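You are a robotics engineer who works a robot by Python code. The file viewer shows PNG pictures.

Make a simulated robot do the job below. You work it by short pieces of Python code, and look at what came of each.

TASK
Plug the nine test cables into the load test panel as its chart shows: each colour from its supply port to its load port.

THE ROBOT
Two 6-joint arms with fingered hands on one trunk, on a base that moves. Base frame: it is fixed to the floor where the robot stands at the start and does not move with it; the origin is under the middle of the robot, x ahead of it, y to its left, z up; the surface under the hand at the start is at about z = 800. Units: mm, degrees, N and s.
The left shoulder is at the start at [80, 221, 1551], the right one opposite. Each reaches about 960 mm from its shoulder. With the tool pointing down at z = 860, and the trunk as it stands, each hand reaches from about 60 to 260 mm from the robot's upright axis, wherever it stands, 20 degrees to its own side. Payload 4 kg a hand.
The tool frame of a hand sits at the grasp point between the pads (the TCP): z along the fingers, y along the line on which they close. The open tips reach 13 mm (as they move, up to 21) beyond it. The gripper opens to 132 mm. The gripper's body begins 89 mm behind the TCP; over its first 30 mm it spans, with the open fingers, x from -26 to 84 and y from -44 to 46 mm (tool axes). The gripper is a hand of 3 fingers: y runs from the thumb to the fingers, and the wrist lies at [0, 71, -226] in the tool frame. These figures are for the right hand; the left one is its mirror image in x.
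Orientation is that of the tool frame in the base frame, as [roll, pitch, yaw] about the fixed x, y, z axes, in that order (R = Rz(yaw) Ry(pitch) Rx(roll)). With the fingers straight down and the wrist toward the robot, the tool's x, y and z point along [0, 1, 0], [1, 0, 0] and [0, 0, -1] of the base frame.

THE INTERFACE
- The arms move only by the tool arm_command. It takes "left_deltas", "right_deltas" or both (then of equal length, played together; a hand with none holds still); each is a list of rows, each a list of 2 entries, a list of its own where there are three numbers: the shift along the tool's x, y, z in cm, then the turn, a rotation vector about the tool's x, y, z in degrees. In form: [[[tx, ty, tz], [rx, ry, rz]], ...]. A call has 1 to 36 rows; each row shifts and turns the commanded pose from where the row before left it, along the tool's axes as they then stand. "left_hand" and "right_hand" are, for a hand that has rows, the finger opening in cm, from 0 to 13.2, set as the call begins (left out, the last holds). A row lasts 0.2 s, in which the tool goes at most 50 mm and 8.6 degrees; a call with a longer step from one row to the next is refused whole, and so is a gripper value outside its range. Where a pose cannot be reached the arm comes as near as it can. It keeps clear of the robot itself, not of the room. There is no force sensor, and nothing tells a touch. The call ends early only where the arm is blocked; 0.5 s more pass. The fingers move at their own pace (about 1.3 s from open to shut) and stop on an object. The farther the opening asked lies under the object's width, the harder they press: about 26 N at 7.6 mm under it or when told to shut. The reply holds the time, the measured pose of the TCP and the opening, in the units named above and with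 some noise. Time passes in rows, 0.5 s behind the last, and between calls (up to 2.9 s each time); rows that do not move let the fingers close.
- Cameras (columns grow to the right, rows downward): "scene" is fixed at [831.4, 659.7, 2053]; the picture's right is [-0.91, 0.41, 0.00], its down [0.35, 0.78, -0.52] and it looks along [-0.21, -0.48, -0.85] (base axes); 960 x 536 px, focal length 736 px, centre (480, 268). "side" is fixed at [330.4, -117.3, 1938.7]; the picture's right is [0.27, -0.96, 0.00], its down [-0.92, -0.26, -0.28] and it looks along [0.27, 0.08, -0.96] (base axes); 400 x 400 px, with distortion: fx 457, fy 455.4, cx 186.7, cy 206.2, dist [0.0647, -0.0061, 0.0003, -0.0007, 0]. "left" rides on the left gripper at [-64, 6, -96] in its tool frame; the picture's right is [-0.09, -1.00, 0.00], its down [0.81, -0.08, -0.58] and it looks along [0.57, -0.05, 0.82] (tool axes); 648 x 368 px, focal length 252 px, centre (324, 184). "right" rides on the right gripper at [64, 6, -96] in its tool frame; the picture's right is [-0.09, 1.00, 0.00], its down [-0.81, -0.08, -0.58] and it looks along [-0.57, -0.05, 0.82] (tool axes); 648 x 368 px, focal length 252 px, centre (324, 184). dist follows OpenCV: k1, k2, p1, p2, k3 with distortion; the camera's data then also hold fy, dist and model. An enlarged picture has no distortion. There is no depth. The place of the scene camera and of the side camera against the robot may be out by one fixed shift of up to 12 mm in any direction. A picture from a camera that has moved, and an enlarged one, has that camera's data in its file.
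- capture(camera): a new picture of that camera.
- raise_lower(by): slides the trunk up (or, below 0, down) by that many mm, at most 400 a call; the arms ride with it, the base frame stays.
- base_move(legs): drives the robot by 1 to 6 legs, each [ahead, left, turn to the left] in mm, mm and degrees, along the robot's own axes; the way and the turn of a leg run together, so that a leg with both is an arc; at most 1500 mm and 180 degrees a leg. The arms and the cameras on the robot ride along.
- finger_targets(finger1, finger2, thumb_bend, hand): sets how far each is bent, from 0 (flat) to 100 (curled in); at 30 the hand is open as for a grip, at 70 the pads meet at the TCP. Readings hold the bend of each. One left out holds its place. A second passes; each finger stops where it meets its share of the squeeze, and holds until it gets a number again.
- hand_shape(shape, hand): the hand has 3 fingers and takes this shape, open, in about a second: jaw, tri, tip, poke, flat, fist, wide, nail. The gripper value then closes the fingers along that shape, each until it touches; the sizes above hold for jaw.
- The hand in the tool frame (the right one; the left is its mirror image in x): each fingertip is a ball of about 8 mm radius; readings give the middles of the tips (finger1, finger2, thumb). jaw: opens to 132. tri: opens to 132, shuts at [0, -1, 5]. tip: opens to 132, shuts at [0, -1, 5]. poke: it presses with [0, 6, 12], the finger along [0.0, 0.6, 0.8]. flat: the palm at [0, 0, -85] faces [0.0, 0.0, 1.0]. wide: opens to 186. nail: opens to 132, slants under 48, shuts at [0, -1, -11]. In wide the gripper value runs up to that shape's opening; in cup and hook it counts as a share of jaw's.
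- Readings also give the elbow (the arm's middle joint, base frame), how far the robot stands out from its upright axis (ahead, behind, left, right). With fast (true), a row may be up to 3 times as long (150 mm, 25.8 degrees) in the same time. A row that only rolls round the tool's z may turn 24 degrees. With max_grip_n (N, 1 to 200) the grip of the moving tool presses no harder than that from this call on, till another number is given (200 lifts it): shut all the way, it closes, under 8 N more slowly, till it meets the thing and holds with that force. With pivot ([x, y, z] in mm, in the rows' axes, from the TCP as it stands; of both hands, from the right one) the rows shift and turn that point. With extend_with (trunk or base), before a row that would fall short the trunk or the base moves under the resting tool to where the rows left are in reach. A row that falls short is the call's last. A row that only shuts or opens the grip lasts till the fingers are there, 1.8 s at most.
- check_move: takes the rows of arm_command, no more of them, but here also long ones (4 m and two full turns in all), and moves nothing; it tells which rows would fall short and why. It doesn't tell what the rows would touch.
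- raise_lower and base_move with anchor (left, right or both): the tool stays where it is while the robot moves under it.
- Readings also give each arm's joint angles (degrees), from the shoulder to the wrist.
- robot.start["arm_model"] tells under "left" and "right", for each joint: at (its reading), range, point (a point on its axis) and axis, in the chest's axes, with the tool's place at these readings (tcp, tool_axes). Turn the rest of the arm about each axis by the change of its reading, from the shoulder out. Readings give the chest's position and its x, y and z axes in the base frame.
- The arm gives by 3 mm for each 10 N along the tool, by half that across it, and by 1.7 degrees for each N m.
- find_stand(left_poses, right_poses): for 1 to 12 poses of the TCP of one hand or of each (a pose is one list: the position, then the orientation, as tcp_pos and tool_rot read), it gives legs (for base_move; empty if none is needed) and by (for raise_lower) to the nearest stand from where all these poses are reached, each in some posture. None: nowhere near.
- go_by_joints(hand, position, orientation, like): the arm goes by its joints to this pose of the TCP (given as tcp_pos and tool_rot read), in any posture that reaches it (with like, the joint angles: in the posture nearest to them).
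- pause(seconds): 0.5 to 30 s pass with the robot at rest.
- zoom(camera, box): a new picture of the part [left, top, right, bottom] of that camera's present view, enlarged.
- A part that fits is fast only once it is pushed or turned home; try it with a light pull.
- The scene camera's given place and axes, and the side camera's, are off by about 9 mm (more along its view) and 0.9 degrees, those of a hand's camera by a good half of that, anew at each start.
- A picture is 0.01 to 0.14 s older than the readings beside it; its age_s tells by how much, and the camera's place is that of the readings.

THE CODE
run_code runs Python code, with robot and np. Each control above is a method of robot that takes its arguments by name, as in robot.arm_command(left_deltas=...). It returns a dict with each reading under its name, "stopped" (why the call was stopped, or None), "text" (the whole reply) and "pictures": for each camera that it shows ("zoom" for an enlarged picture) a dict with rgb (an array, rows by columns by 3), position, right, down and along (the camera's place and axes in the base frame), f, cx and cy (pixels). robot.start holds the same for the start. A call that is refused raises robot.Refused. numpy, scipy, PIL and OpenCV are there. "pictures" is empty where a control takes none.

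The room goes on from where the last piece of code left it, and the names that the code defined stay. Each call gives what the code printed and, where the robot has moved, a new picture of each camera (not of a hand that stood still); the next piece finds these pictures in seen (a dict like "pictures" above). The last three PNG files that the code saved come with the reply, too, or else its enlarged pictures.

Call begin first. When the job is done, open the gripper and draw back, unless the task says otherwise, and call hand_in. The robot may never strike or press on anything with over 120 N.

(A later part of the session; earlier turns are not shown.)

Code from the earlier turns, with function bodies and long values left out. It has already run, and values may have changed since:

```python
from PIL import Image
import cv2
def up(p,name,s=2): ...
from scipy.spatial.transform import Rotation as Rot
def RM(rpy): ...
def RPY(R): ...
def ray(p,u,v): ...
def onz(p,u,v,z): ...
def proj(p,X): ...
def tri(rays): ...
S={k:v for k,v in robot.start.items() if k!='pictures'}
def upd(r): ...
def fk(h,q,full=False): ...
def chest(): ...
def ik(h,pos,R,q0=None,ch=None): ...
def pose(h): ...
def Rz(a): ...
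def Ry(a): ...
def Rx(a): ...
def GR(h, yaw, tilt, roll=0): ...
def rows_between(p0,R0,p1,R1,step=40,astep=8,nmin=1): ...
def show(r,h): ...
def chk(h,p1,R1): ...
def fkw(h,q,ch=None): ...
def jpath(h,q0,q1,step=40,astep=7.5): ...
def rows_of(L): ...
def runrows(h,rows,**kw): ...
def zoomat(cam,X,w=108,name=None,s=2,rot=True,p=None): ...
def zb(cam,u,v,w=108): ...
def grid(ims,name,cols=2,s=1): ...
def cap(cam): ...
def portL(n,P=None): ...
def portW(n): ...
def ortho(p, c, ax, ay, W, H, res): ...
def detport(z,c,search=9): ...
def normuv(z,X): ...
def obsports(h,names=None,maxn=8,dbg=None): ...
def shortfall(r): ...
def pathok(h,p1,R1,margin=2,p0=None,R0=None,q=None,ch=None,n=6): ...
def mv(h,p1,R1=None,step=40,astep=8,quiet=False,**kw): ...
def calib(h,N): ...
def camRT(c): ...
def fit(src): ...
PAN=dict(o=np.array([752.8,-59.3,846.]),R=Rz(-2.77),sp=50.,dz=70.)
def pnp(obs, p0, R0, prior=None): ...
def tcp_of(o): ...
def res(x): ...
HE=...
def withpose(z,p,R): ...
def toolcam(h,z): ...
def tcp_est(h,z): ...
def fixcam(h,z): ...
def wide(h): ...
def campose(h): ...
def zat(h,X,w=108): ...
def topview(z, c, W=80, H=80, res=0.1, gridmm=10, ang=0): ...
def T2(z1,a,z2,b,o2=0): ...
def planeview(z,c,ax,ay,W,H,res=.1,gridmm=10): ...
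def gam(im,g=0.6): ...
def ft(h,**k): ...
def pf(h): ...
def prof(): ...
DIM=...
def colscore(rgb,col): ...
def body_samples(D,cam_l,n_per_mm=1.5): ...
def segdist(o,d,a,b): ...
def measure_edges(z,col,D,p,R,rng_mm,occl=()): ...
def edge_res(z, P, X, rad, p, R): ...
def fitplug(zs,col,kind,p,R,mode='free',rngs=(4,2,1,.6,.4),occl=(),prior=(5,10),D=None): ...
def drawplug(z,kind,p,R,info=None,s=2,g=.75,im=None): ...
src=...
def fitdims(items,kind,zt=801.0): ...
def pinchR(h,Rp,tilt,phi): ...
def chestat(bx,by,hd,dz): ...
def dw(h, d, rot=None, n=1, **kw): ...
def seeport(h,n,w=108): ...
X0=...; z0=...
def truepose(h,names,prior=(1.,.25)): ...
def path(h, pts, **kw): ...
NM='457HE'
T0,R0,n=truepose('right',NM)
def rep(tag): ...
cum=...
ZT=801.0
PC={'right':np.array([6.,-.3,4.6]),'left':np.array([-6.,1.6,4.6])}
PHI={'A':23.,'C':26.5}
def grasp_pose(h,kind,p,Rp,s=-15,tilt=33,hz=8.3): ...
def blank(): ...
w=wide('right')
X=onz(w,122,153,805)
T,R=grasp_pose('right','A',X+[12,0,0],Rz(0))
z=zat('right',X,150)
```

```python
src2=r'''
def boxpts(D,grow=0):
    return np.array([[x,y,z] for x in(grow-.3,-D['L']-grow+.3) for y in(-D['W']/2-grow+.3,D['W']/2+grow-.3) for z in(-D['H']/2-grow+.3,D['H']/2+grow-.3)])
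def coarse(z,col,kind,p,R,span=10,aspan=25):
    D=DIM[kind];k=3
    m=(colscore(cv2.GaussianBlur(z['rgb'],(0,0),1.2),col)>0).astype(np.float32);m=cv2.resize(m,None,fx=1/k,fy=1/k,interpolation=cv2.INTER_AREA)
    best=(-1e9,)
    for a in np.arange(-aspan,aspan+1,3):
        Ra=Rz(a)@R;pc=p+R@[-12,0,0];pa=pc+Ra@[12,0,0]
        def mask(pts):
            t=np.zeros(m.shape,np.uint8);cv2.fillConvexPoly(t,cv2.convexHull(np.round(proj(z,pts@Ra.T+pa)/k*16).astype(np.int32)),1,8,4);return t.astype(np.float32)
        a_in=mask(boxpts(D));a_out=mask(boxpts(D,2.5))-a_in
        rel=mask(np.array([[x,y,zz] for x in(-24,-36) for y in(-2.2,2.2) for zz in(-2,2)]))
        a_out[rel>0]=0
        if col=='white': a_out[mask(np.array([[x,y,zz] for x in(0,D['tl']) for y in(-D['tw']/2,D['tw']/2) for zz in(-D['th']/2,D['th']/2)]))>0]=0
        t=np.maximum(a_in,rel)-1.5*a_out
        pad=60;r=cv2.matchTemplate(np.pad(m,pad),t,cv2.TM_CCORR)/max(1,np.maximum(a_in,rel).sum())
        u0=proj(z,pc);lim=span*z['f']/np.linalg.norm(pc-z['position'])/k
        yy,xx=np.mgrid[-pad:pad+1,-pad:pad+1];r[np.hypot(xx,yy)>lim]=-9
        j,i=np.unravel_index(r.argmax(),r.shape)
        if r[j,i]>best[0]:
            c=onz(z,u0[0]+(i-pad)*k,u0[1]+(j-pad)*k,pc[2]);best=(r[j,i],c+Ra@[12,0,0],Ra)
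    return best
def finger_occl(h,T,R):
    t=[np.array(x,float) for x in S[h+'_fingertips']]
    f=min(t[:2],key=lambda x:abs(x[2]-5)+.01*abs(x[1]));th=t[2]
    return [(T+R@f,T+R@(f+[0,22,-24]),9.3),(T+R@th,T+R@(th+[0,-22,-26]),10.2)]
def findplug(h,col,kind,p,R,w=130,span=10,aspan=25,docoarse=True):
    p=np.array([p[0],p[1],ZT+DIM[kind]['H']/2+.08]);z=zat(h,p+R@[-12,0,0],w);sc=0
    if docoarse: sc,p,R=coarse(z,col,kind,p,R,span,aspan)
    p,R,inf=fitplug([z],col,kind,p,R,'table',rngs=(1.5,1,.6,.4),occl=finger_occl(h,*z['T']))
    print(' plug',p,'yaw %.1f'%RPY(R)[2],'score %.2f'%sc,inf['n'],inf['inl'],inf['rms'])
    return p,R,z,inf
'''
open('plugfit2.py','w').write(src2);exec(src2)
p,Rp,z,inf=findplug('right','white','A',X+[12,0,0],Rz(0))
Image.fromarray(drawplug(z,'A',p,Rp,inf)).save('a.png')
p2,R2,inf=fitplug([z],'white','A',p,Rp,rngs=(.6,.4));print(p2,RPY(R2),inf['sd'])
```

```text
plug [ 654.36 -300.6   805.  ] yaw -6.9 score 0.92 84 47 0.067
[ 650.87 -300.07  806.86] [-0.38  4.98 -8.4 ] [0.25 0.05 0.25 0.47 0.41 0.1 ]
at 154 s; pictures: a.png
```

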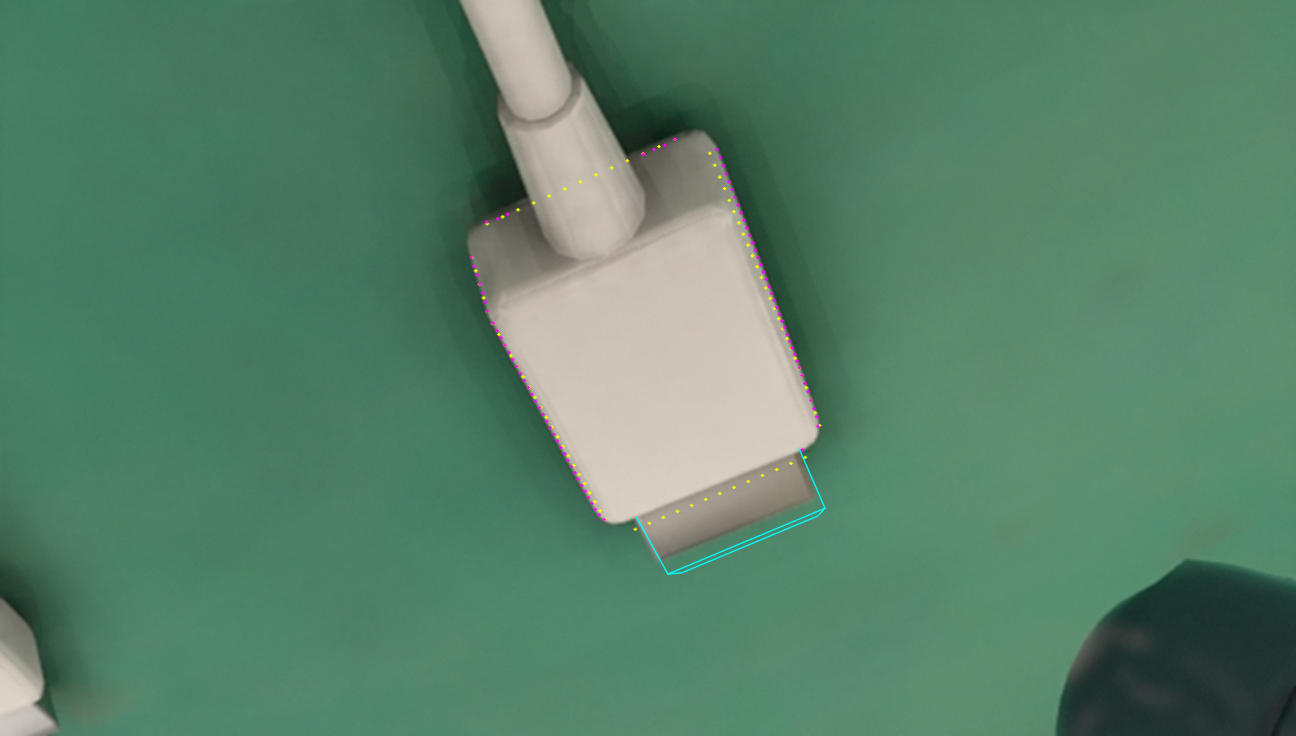

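```python
src=src.replace("        if not tr: continue\n","""        if col=='white' and cam_l[0]<0 and P[k,0]>-D['r']-.01 and P[k,2]>0 and abs(P[k,1])<D['tw']/2+.3:
            g=np.abs(prof[k,4:].mean(1)-prof[k,:-4].mean(1));g[:14]=0;g[-15:]=0
            tr=[t+2 for t in range(14,len(g)-15) if g[t]>4 and g[t]>=g[max(0,t-6):t+7].max() and sc[k,t-13:t-3].all() and prof[k,t-12:t-4].mean(1).std()<4]
            tr=tr[:1] if rng_mm>.9 else tr
        if not tr: continue
""")
open('plugfit.py','w').write(src);exec(src)
src2=src2.replace("    print(' plug',p,'yaw %.1f'%RPY(R)[2]","    p,R,inf=fitplug([z],col,kind,p,R,'free',rngs=(1.2,.8,.5,.4),occl=finger_occl(h,*z['T']),prior=(.4,3))\n    print(' plug',p,RPY(R)")
open('plugfit2.py','w').write(src2);exec(src2)
p,Rp,z,inf=findplug('right','white','A',p,Rp)
im1=drawplug(z,'A',p,Rp,inf,s=1)
ft('right',finger1=62,thumb_bend=62);pf('right')
yaw=RPY(Rp)[2]
T,R=grasp_pose('right','A',p,Rz(yaw),hz=12.3)
mv('right',T+[0,0,15],R);mv('right',T,R,step=8)
p,Rp,z,inf=findplug('right','white','A',p,Rp,docoarse=False,w=160)
Tn,Rn=z['T'];print('pinch centre in plug frame',Rp.T@(Tn+Rn@PC['right']-p),[Rp.T@(Tn+Rn@np.array(t)-p) for t in S['right_fingertips']])
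grid([im1,drawplug(z,'A',p,Rp,inf,s=1)],'a.png',1,2)
```

```text
plug [ 653.17 -300.57  804.5 ] [-0.25  6.08 -8.43] score 0.94 113 112 0.029
[62.0, 100.0, 62.0] [[12.0, 21.2, 5.0], [-11.7, -22.0, -43.9], [0.1, -23.8, 3.3]] 30.6 fingers
 t 156.0 right [ 641.8 -300.   836.2] [165.5  30.2 144.5] w 30.6 stop None
 t 157.1 right [ 640.9 -299.5  820.4] [165.6  29.6 144.5] w 30.6 stop None
 plug [ 655.81 -301.46  802.44] [-0.08  4.35 -8.94] score 0.00 81 70 0.018
pinch centre in plug frame [-18.38   1.09   9.46] [array([-16.  ,  23.24,  10.99]), array([-41.16, -26.19,  52.74]), array([-21.99, -22.87,   8.11])]
at 157 s; pictures: scene, right, side, a.png
```

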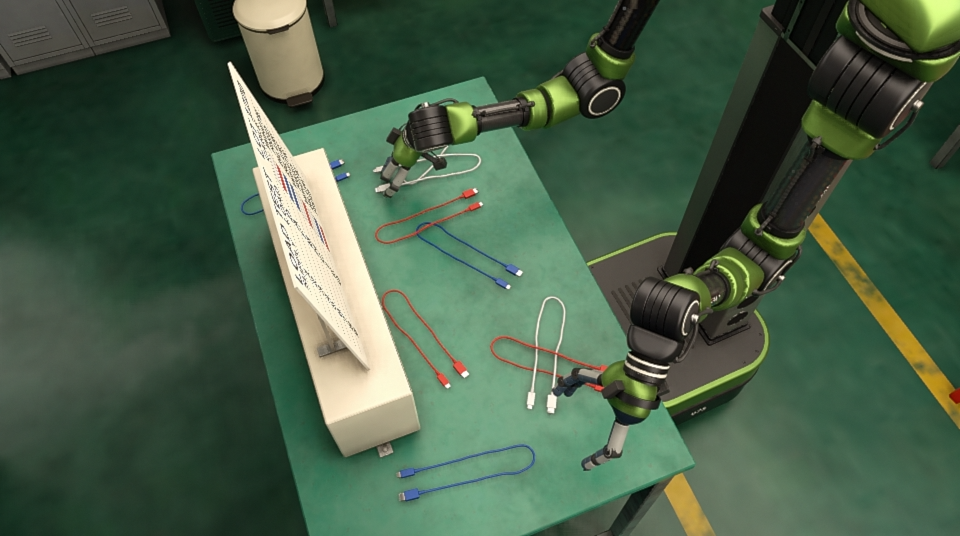

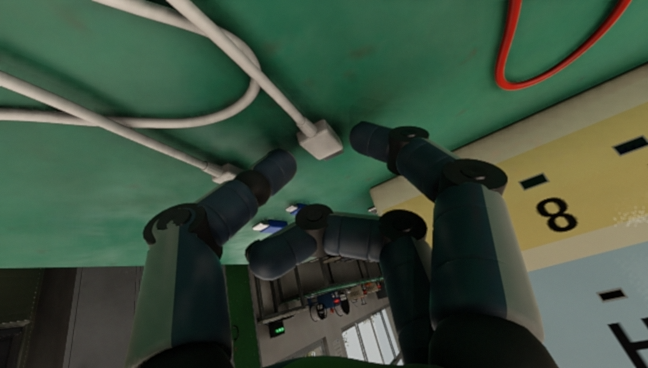

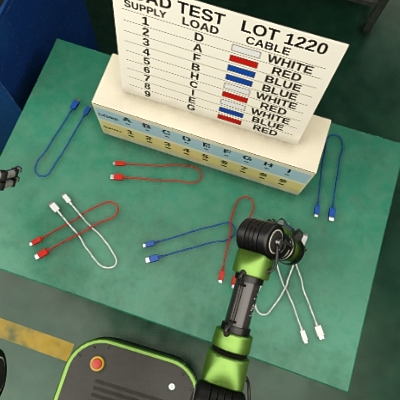

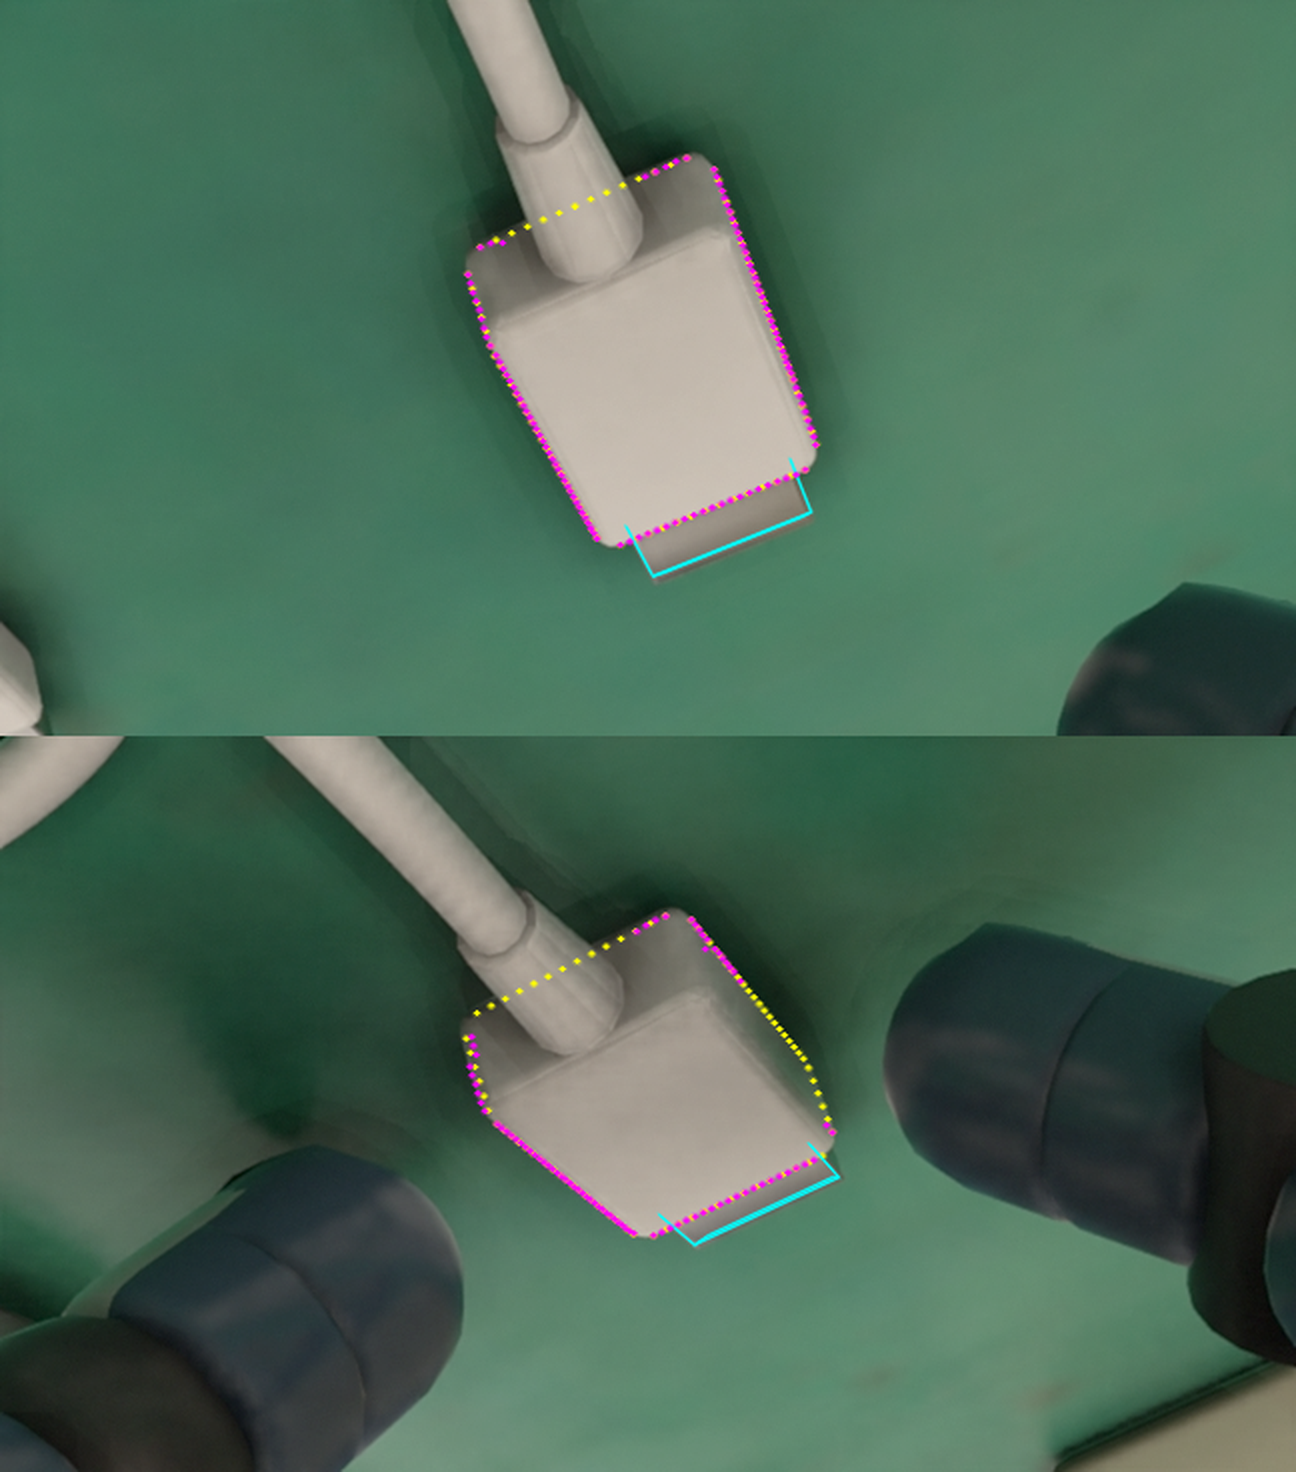

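```python
pW=np.array([653.2,-300.6,804.5]);RW=RM([-.25,6.08,-8.43])
def hzest(h):
    w=cap(h);T,R=tcp_est(h,w);return (T+R@PC[h])
print(hzest('right'))
ims=[]
for i in range(4):
    r=dw('right',[0,0,-1.5]);print(hzest('right'),S['right_fingertips'],S['right_tool_rot'],r['stopped'])
    ims.append(gam(zb('right',320,150,160)['rgb']))
grid(ims,'a.png')
```

```text
[ 638.59 -297.63  813.26]
[ 636.73 -299.06  813.52] [[12.0, 21.2, 5.0], [-11.7, -22.0, -43.9], [-0.6, -21.9, 4.1]] [165.8, 29.8, 144.6] None
[ 638.27 -297.63  812.88] [[12.0, 21.2, 5.0], [-11.7, -22.0, -43.9], [-0.6, -21.9, 4.1]] [165.9, 29.8, 144.7] None
[ 637.13 -298.9   813.23] [[12.0, 21.2, 5.0], [-11.7, -22.0, -43.9], [-0.1, -22.1, 4.9]] [166.0, 30.0, 144.7] None
[ 639.32 -297.45  812.16] [[12.0, 21.2, 5.0], [-11.7, -22.0, -43.9], [-0.2, -23.5, 2.5]] [165.9, 30.1, 144.9] None
at 160 s; pictures: scene, side, a.png
```

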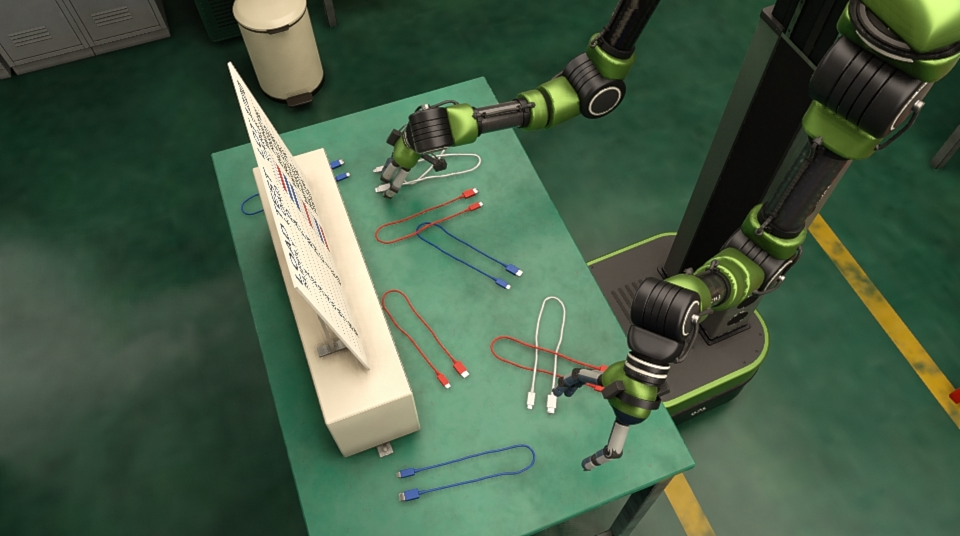

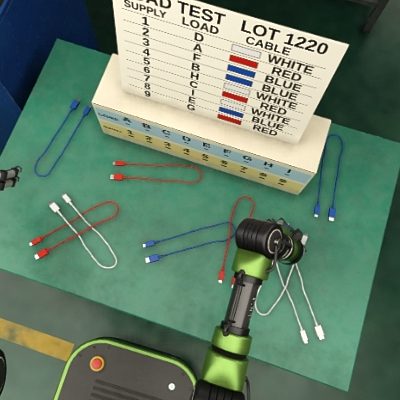

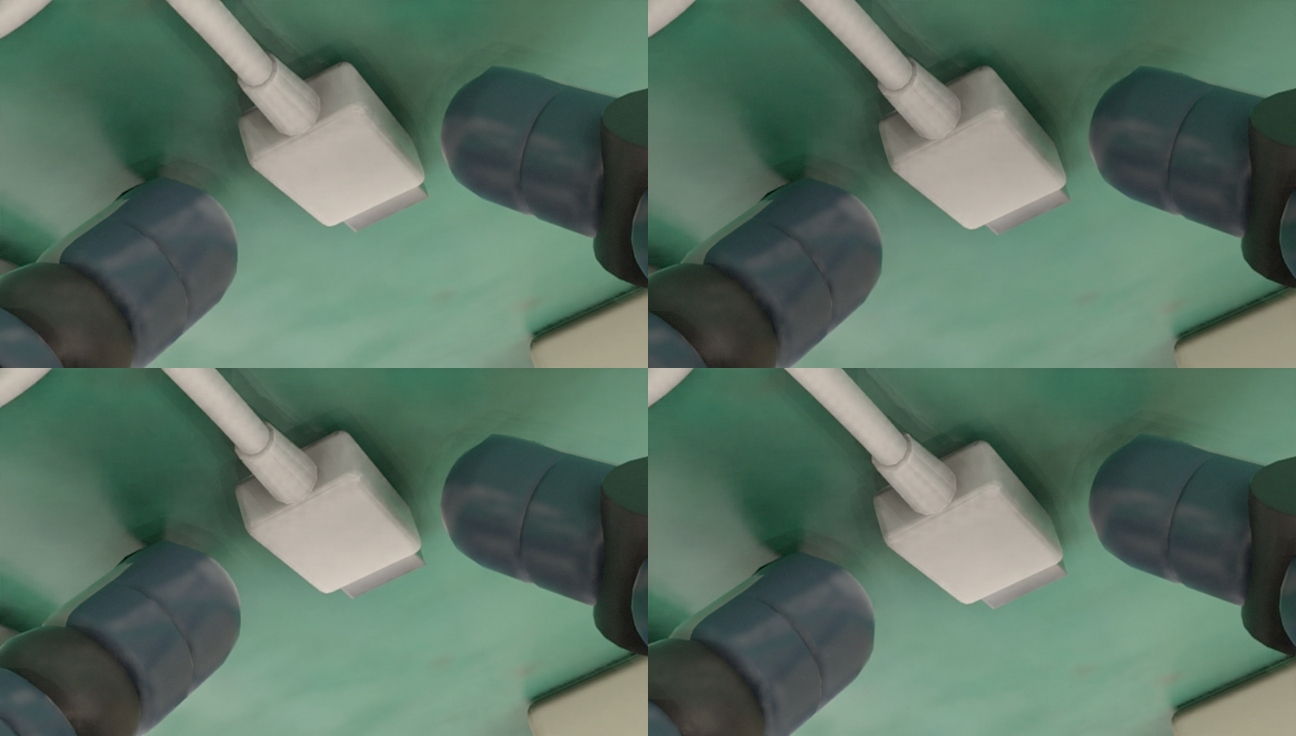

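```python
ims=[]
dw('right',[0,0,2]);print(hzest('right'))
ft('right',finger1=64,thumb_bend=64);pf('right');ims.append(gam(zb('right',320,150,160)['rgb']))
dw('right',[0,0,-4],n=2);print(hzest('right'));pf('right');ims.append(gam(zb('right',320,150,160)['rgb']))
r=ft('right',finger1=70,thumb_bend=70);pf('right');print(hzest('right'));ims.append(gam(zb('right',320,150,160)['rgb']))
print(r['text'])
upd(robot.pause(seconds=1));pf('right');ims.append(gam(zb('right',320,150,160)['rgb']))
grid(ims,'a.png')
```

```text
[ 639.77 -297.58  810.58]
[64.0, 100.0, 65.0] [[11.8, 18.1, 4.4], [-11.7, -22.0, -43.9], [0.2, -16.6, 3.5]] 22.3 fingers
[ 637.17 -298.56  810.73]
[64.0, 100.0, 65.0] [[11.8, 18.1, 4.4], [-11.7, -22.0, -43.9], [0.2, -16.6, 3.5]] 22.0 fingers
[66.0, 100.0, 70.0] [[12.2, 13.9, 7.7], [-11.7, -22.0, -43.9], [0.6, -11.0, 6.1]] 11.9 fingers
[ 637.59 -298.68  812.25]
time: 163.7
left_tcp_pos: [559.2, 379.7, 979.9]
left_tool_rot: [179.6, -35.0, -9.7]
left_grip_width: 98.8
left_shape: jaw
left_bend: [40.0, 40.0, 40.0]
left_fingertips: [[-11.8, 58.3, 4.9], [12.7, 57.7, 5.1], [-0.8, -59.5, 4.3]]
left_joint angles: [18.1, 4.4, 0.0, 124.1, -21.2, -81.6, -111.0]
left_elbow: [145.7, 240.3, 980.4]
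right_tcp_pos: [639.3, -300.9, 818.8]
right_tool_rot: [165.8, 30.2, 144.7]
right_grip_width: 11.9
right_shape: fingers
right_bend: [66.0, 100.0, 70.0]
right_fingertips: [[12.2, 13.9, 7.7], [-11.7, -22.0, -43.9], [0.6, -11.0, 6.1]]
right_joint angles: [0.1, 13.9, 0.0, 86.7, -38.1, -91.5, -51.9]
right_elbow: [207.3, -221.7, 997.0]
trunk travel left (down, up): [-603.0, 237.0]
robot x, y, heading: [0.9, -1.4, -0.1]
stands out: [656.0, 290.0, 463.0, 349.0]
chest position: [0.8, 2.4, 1352.9]
chest axes: [[1.0, 0.0, -0.0002], [0.0, 1.0, -0.0008], [0.0002, 0.0008, 1.0]]
[66.0, 100.0, 70.0] [[12.2, 13.9, 7.7], [-11.7, -22.0, -43.9], [0.6, -11.0, 6.1]] 11.9 fingers
at 165 s; pictures: scene, right, side, a.png
```

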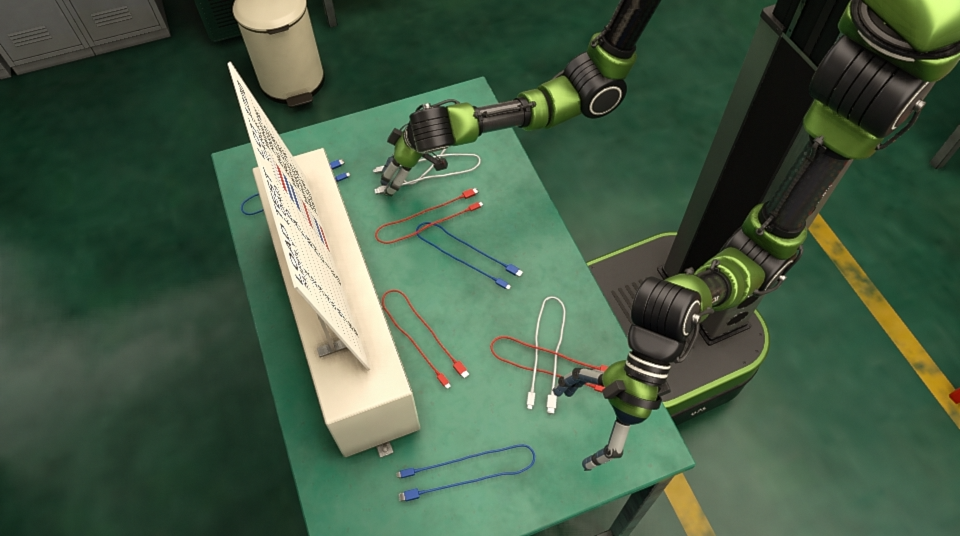

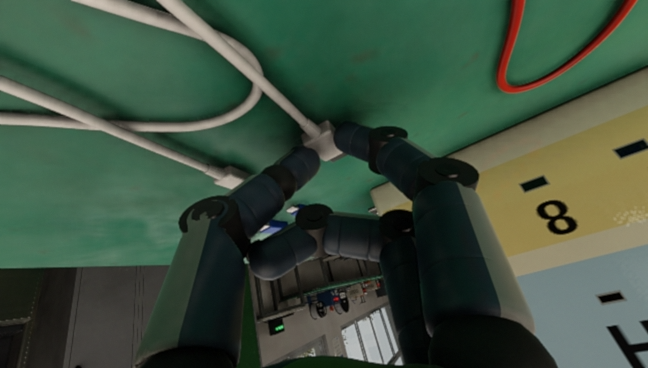

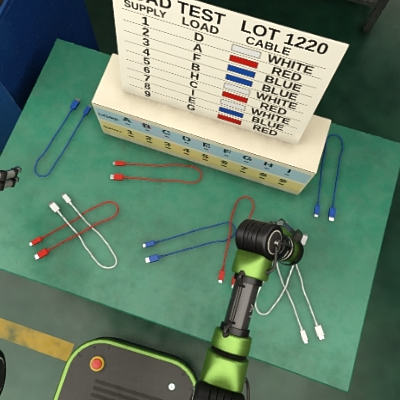

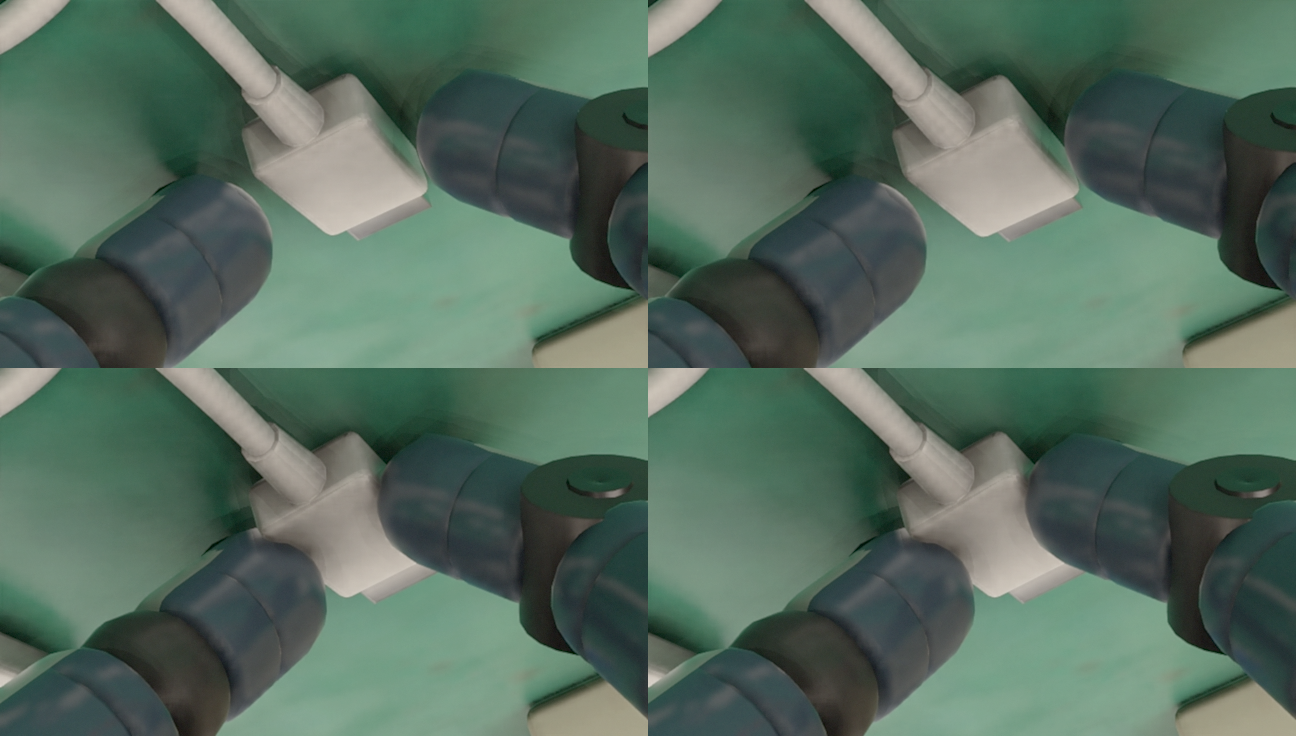

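```python
ims=[]
for d in (8,8,25):
    dw('right',[0,0,d],n=3);print(hzest('right'));pf('right');ims.append(gam(zb('right',320,150,160)['rgb']))
upd(robot.pause(seconds=3));pf('right');ims.append(gam(zb('right',320,150,160)['rgb']))
grid(ims,'a.png')
```

```text
[ 638.39 -296.89  813.97]
[66.0, 100.0, 70.0] [[11.9, 12.0, 8.1], [-11.8, -21.2, -44.3], [-0.4, -11.5, 7.2]] 10.9 fingers
[ 638.16 -297.94  821.1 ]
[69.0, 100.0, 70.0] [[11.7, 7.1, 7.7], [-11.8, -21.2, -44.3], [-1.0, -10.1, 7.0]] 5.6 fingers
[ 639.07 -299.21  845.76]
[69.0, 100.0, 70.0] [[11.7, 7.1, 9.0], [-11.8, -21.2, -44.3], [-1.0, -10.1, 7.0]] 5.6 fingers
[69.0, 100.0, 70.0] [[11.7, 7.1, 9.0], [-11.8, -21.2, -44.3], [-1.0, -10.1, 7.0]] 5.6 fingers
at 171 s; pictures: scene, right, side, a.png
```

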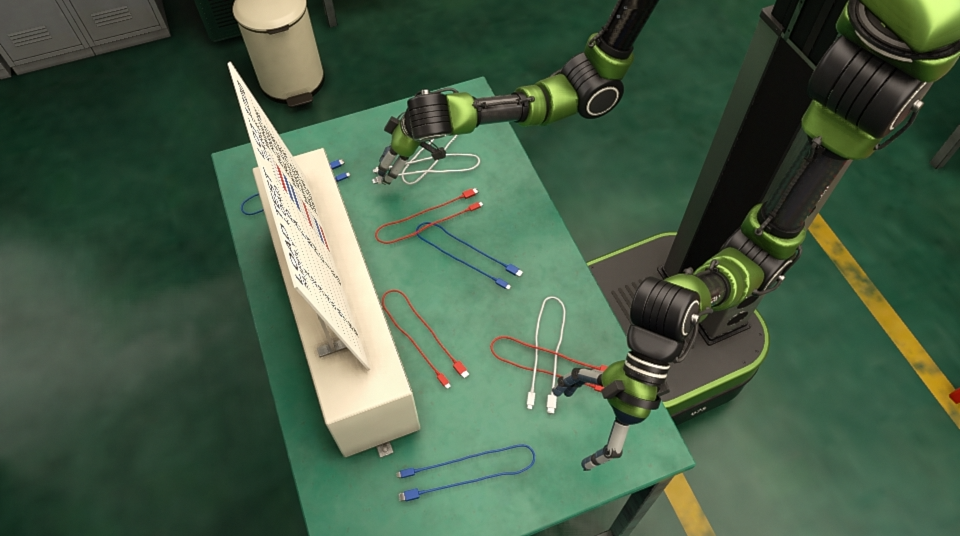

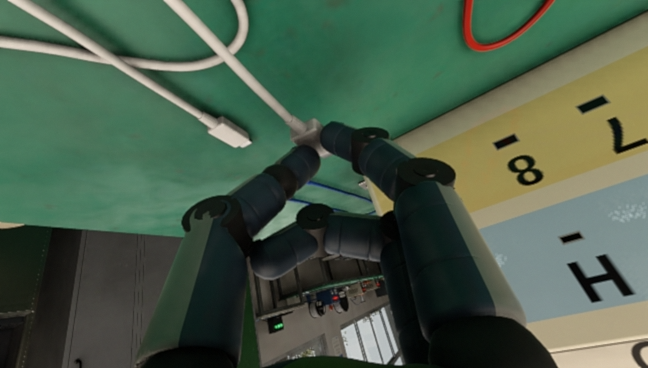

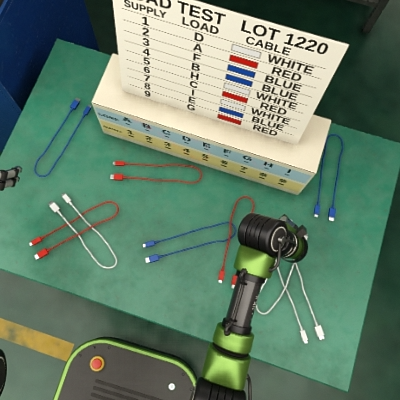

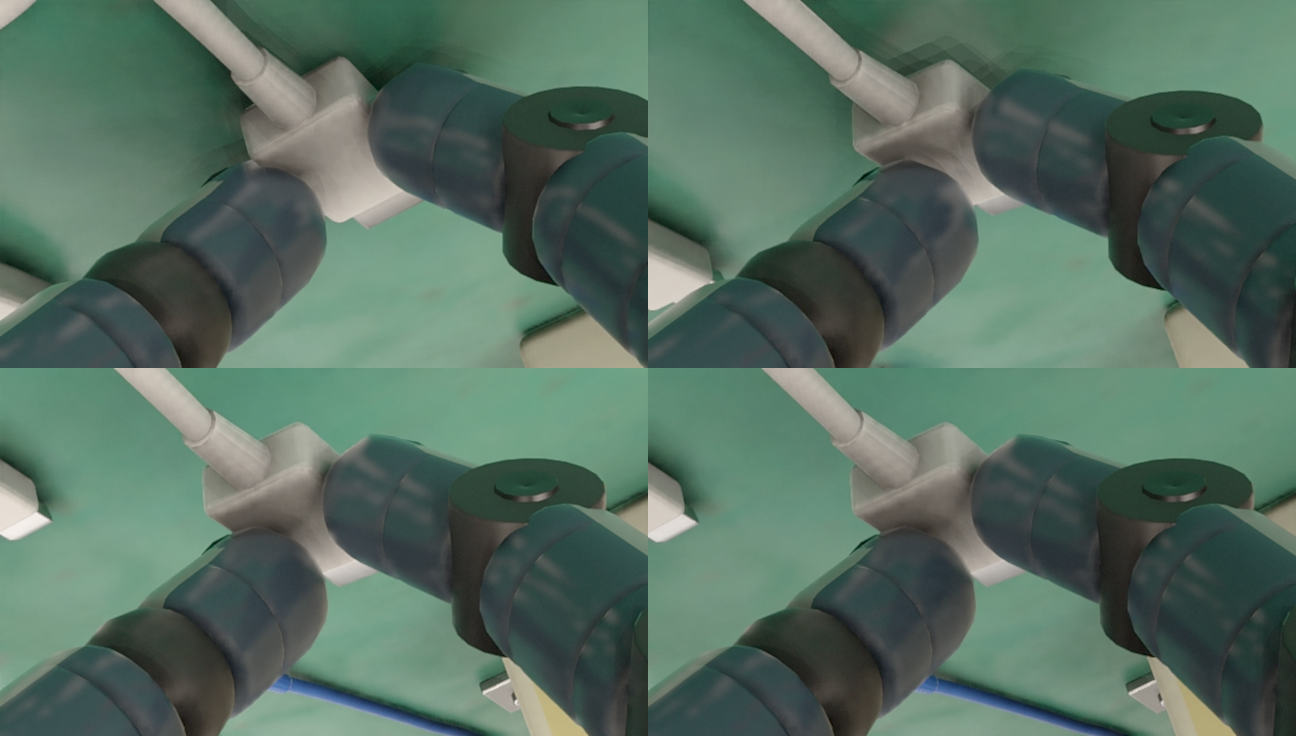

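```python
T,R=pose('right')
mv('right',[650,-230,870],Rz(25)@R,step=15,astep=4)
mv('left',[600,200,960],GR('left',-50,35),quiet=True)
tg=([670,-40,875],GR('left',-85,42))
print(pathok('left',[650,50,930],GR('left',-80,40)))
mv('left',[650,50,930],GR('left',-80,40));print(pathok('left',*tg));mv('left',*tg)
T,R=pose('right');zL=zat('left',T+R@[6,0,8],70);zR=zat('right',T+R@[6,0,8],120)
Image.fromarray(gam(cv2.resize(zL['rgb'],None,fx=2,fy=2,interpolation=cv2.INTER_CUBIC))[::-1,::-1]).save('a.png')
Image.fromarray(gam(cv2.resize(zR['rgb'],None,fx=2,fy=2,interpolation=cv2.INTER_CUBIC))[::-1,::-1]).save('b.png')
```

```text
t 173.1 right [ 649.  -228.4  871.8] [166.1  29.8 170. ] w 5.6 stop None
(True, array([  -4.72,   17.4 ,    0.  ,   95.1 ,   20.69,  -62.35, -151.2 ]))
 t 177.2 left [648.9  50.5 930.4] [180.  -39.9 -80.4] w 98.8 stop None
(True, array([ -12.95,   22.45,    0.  ,   77.44,   22.68,  -48.73, -153.  ]))
 t 178.5 left [669.8 -41.6 874.7] [179.6 -42.2 -84.6] w 98.8 stop None
at 178 s; pictures: scene, right, left, side, a.png, b.png
```

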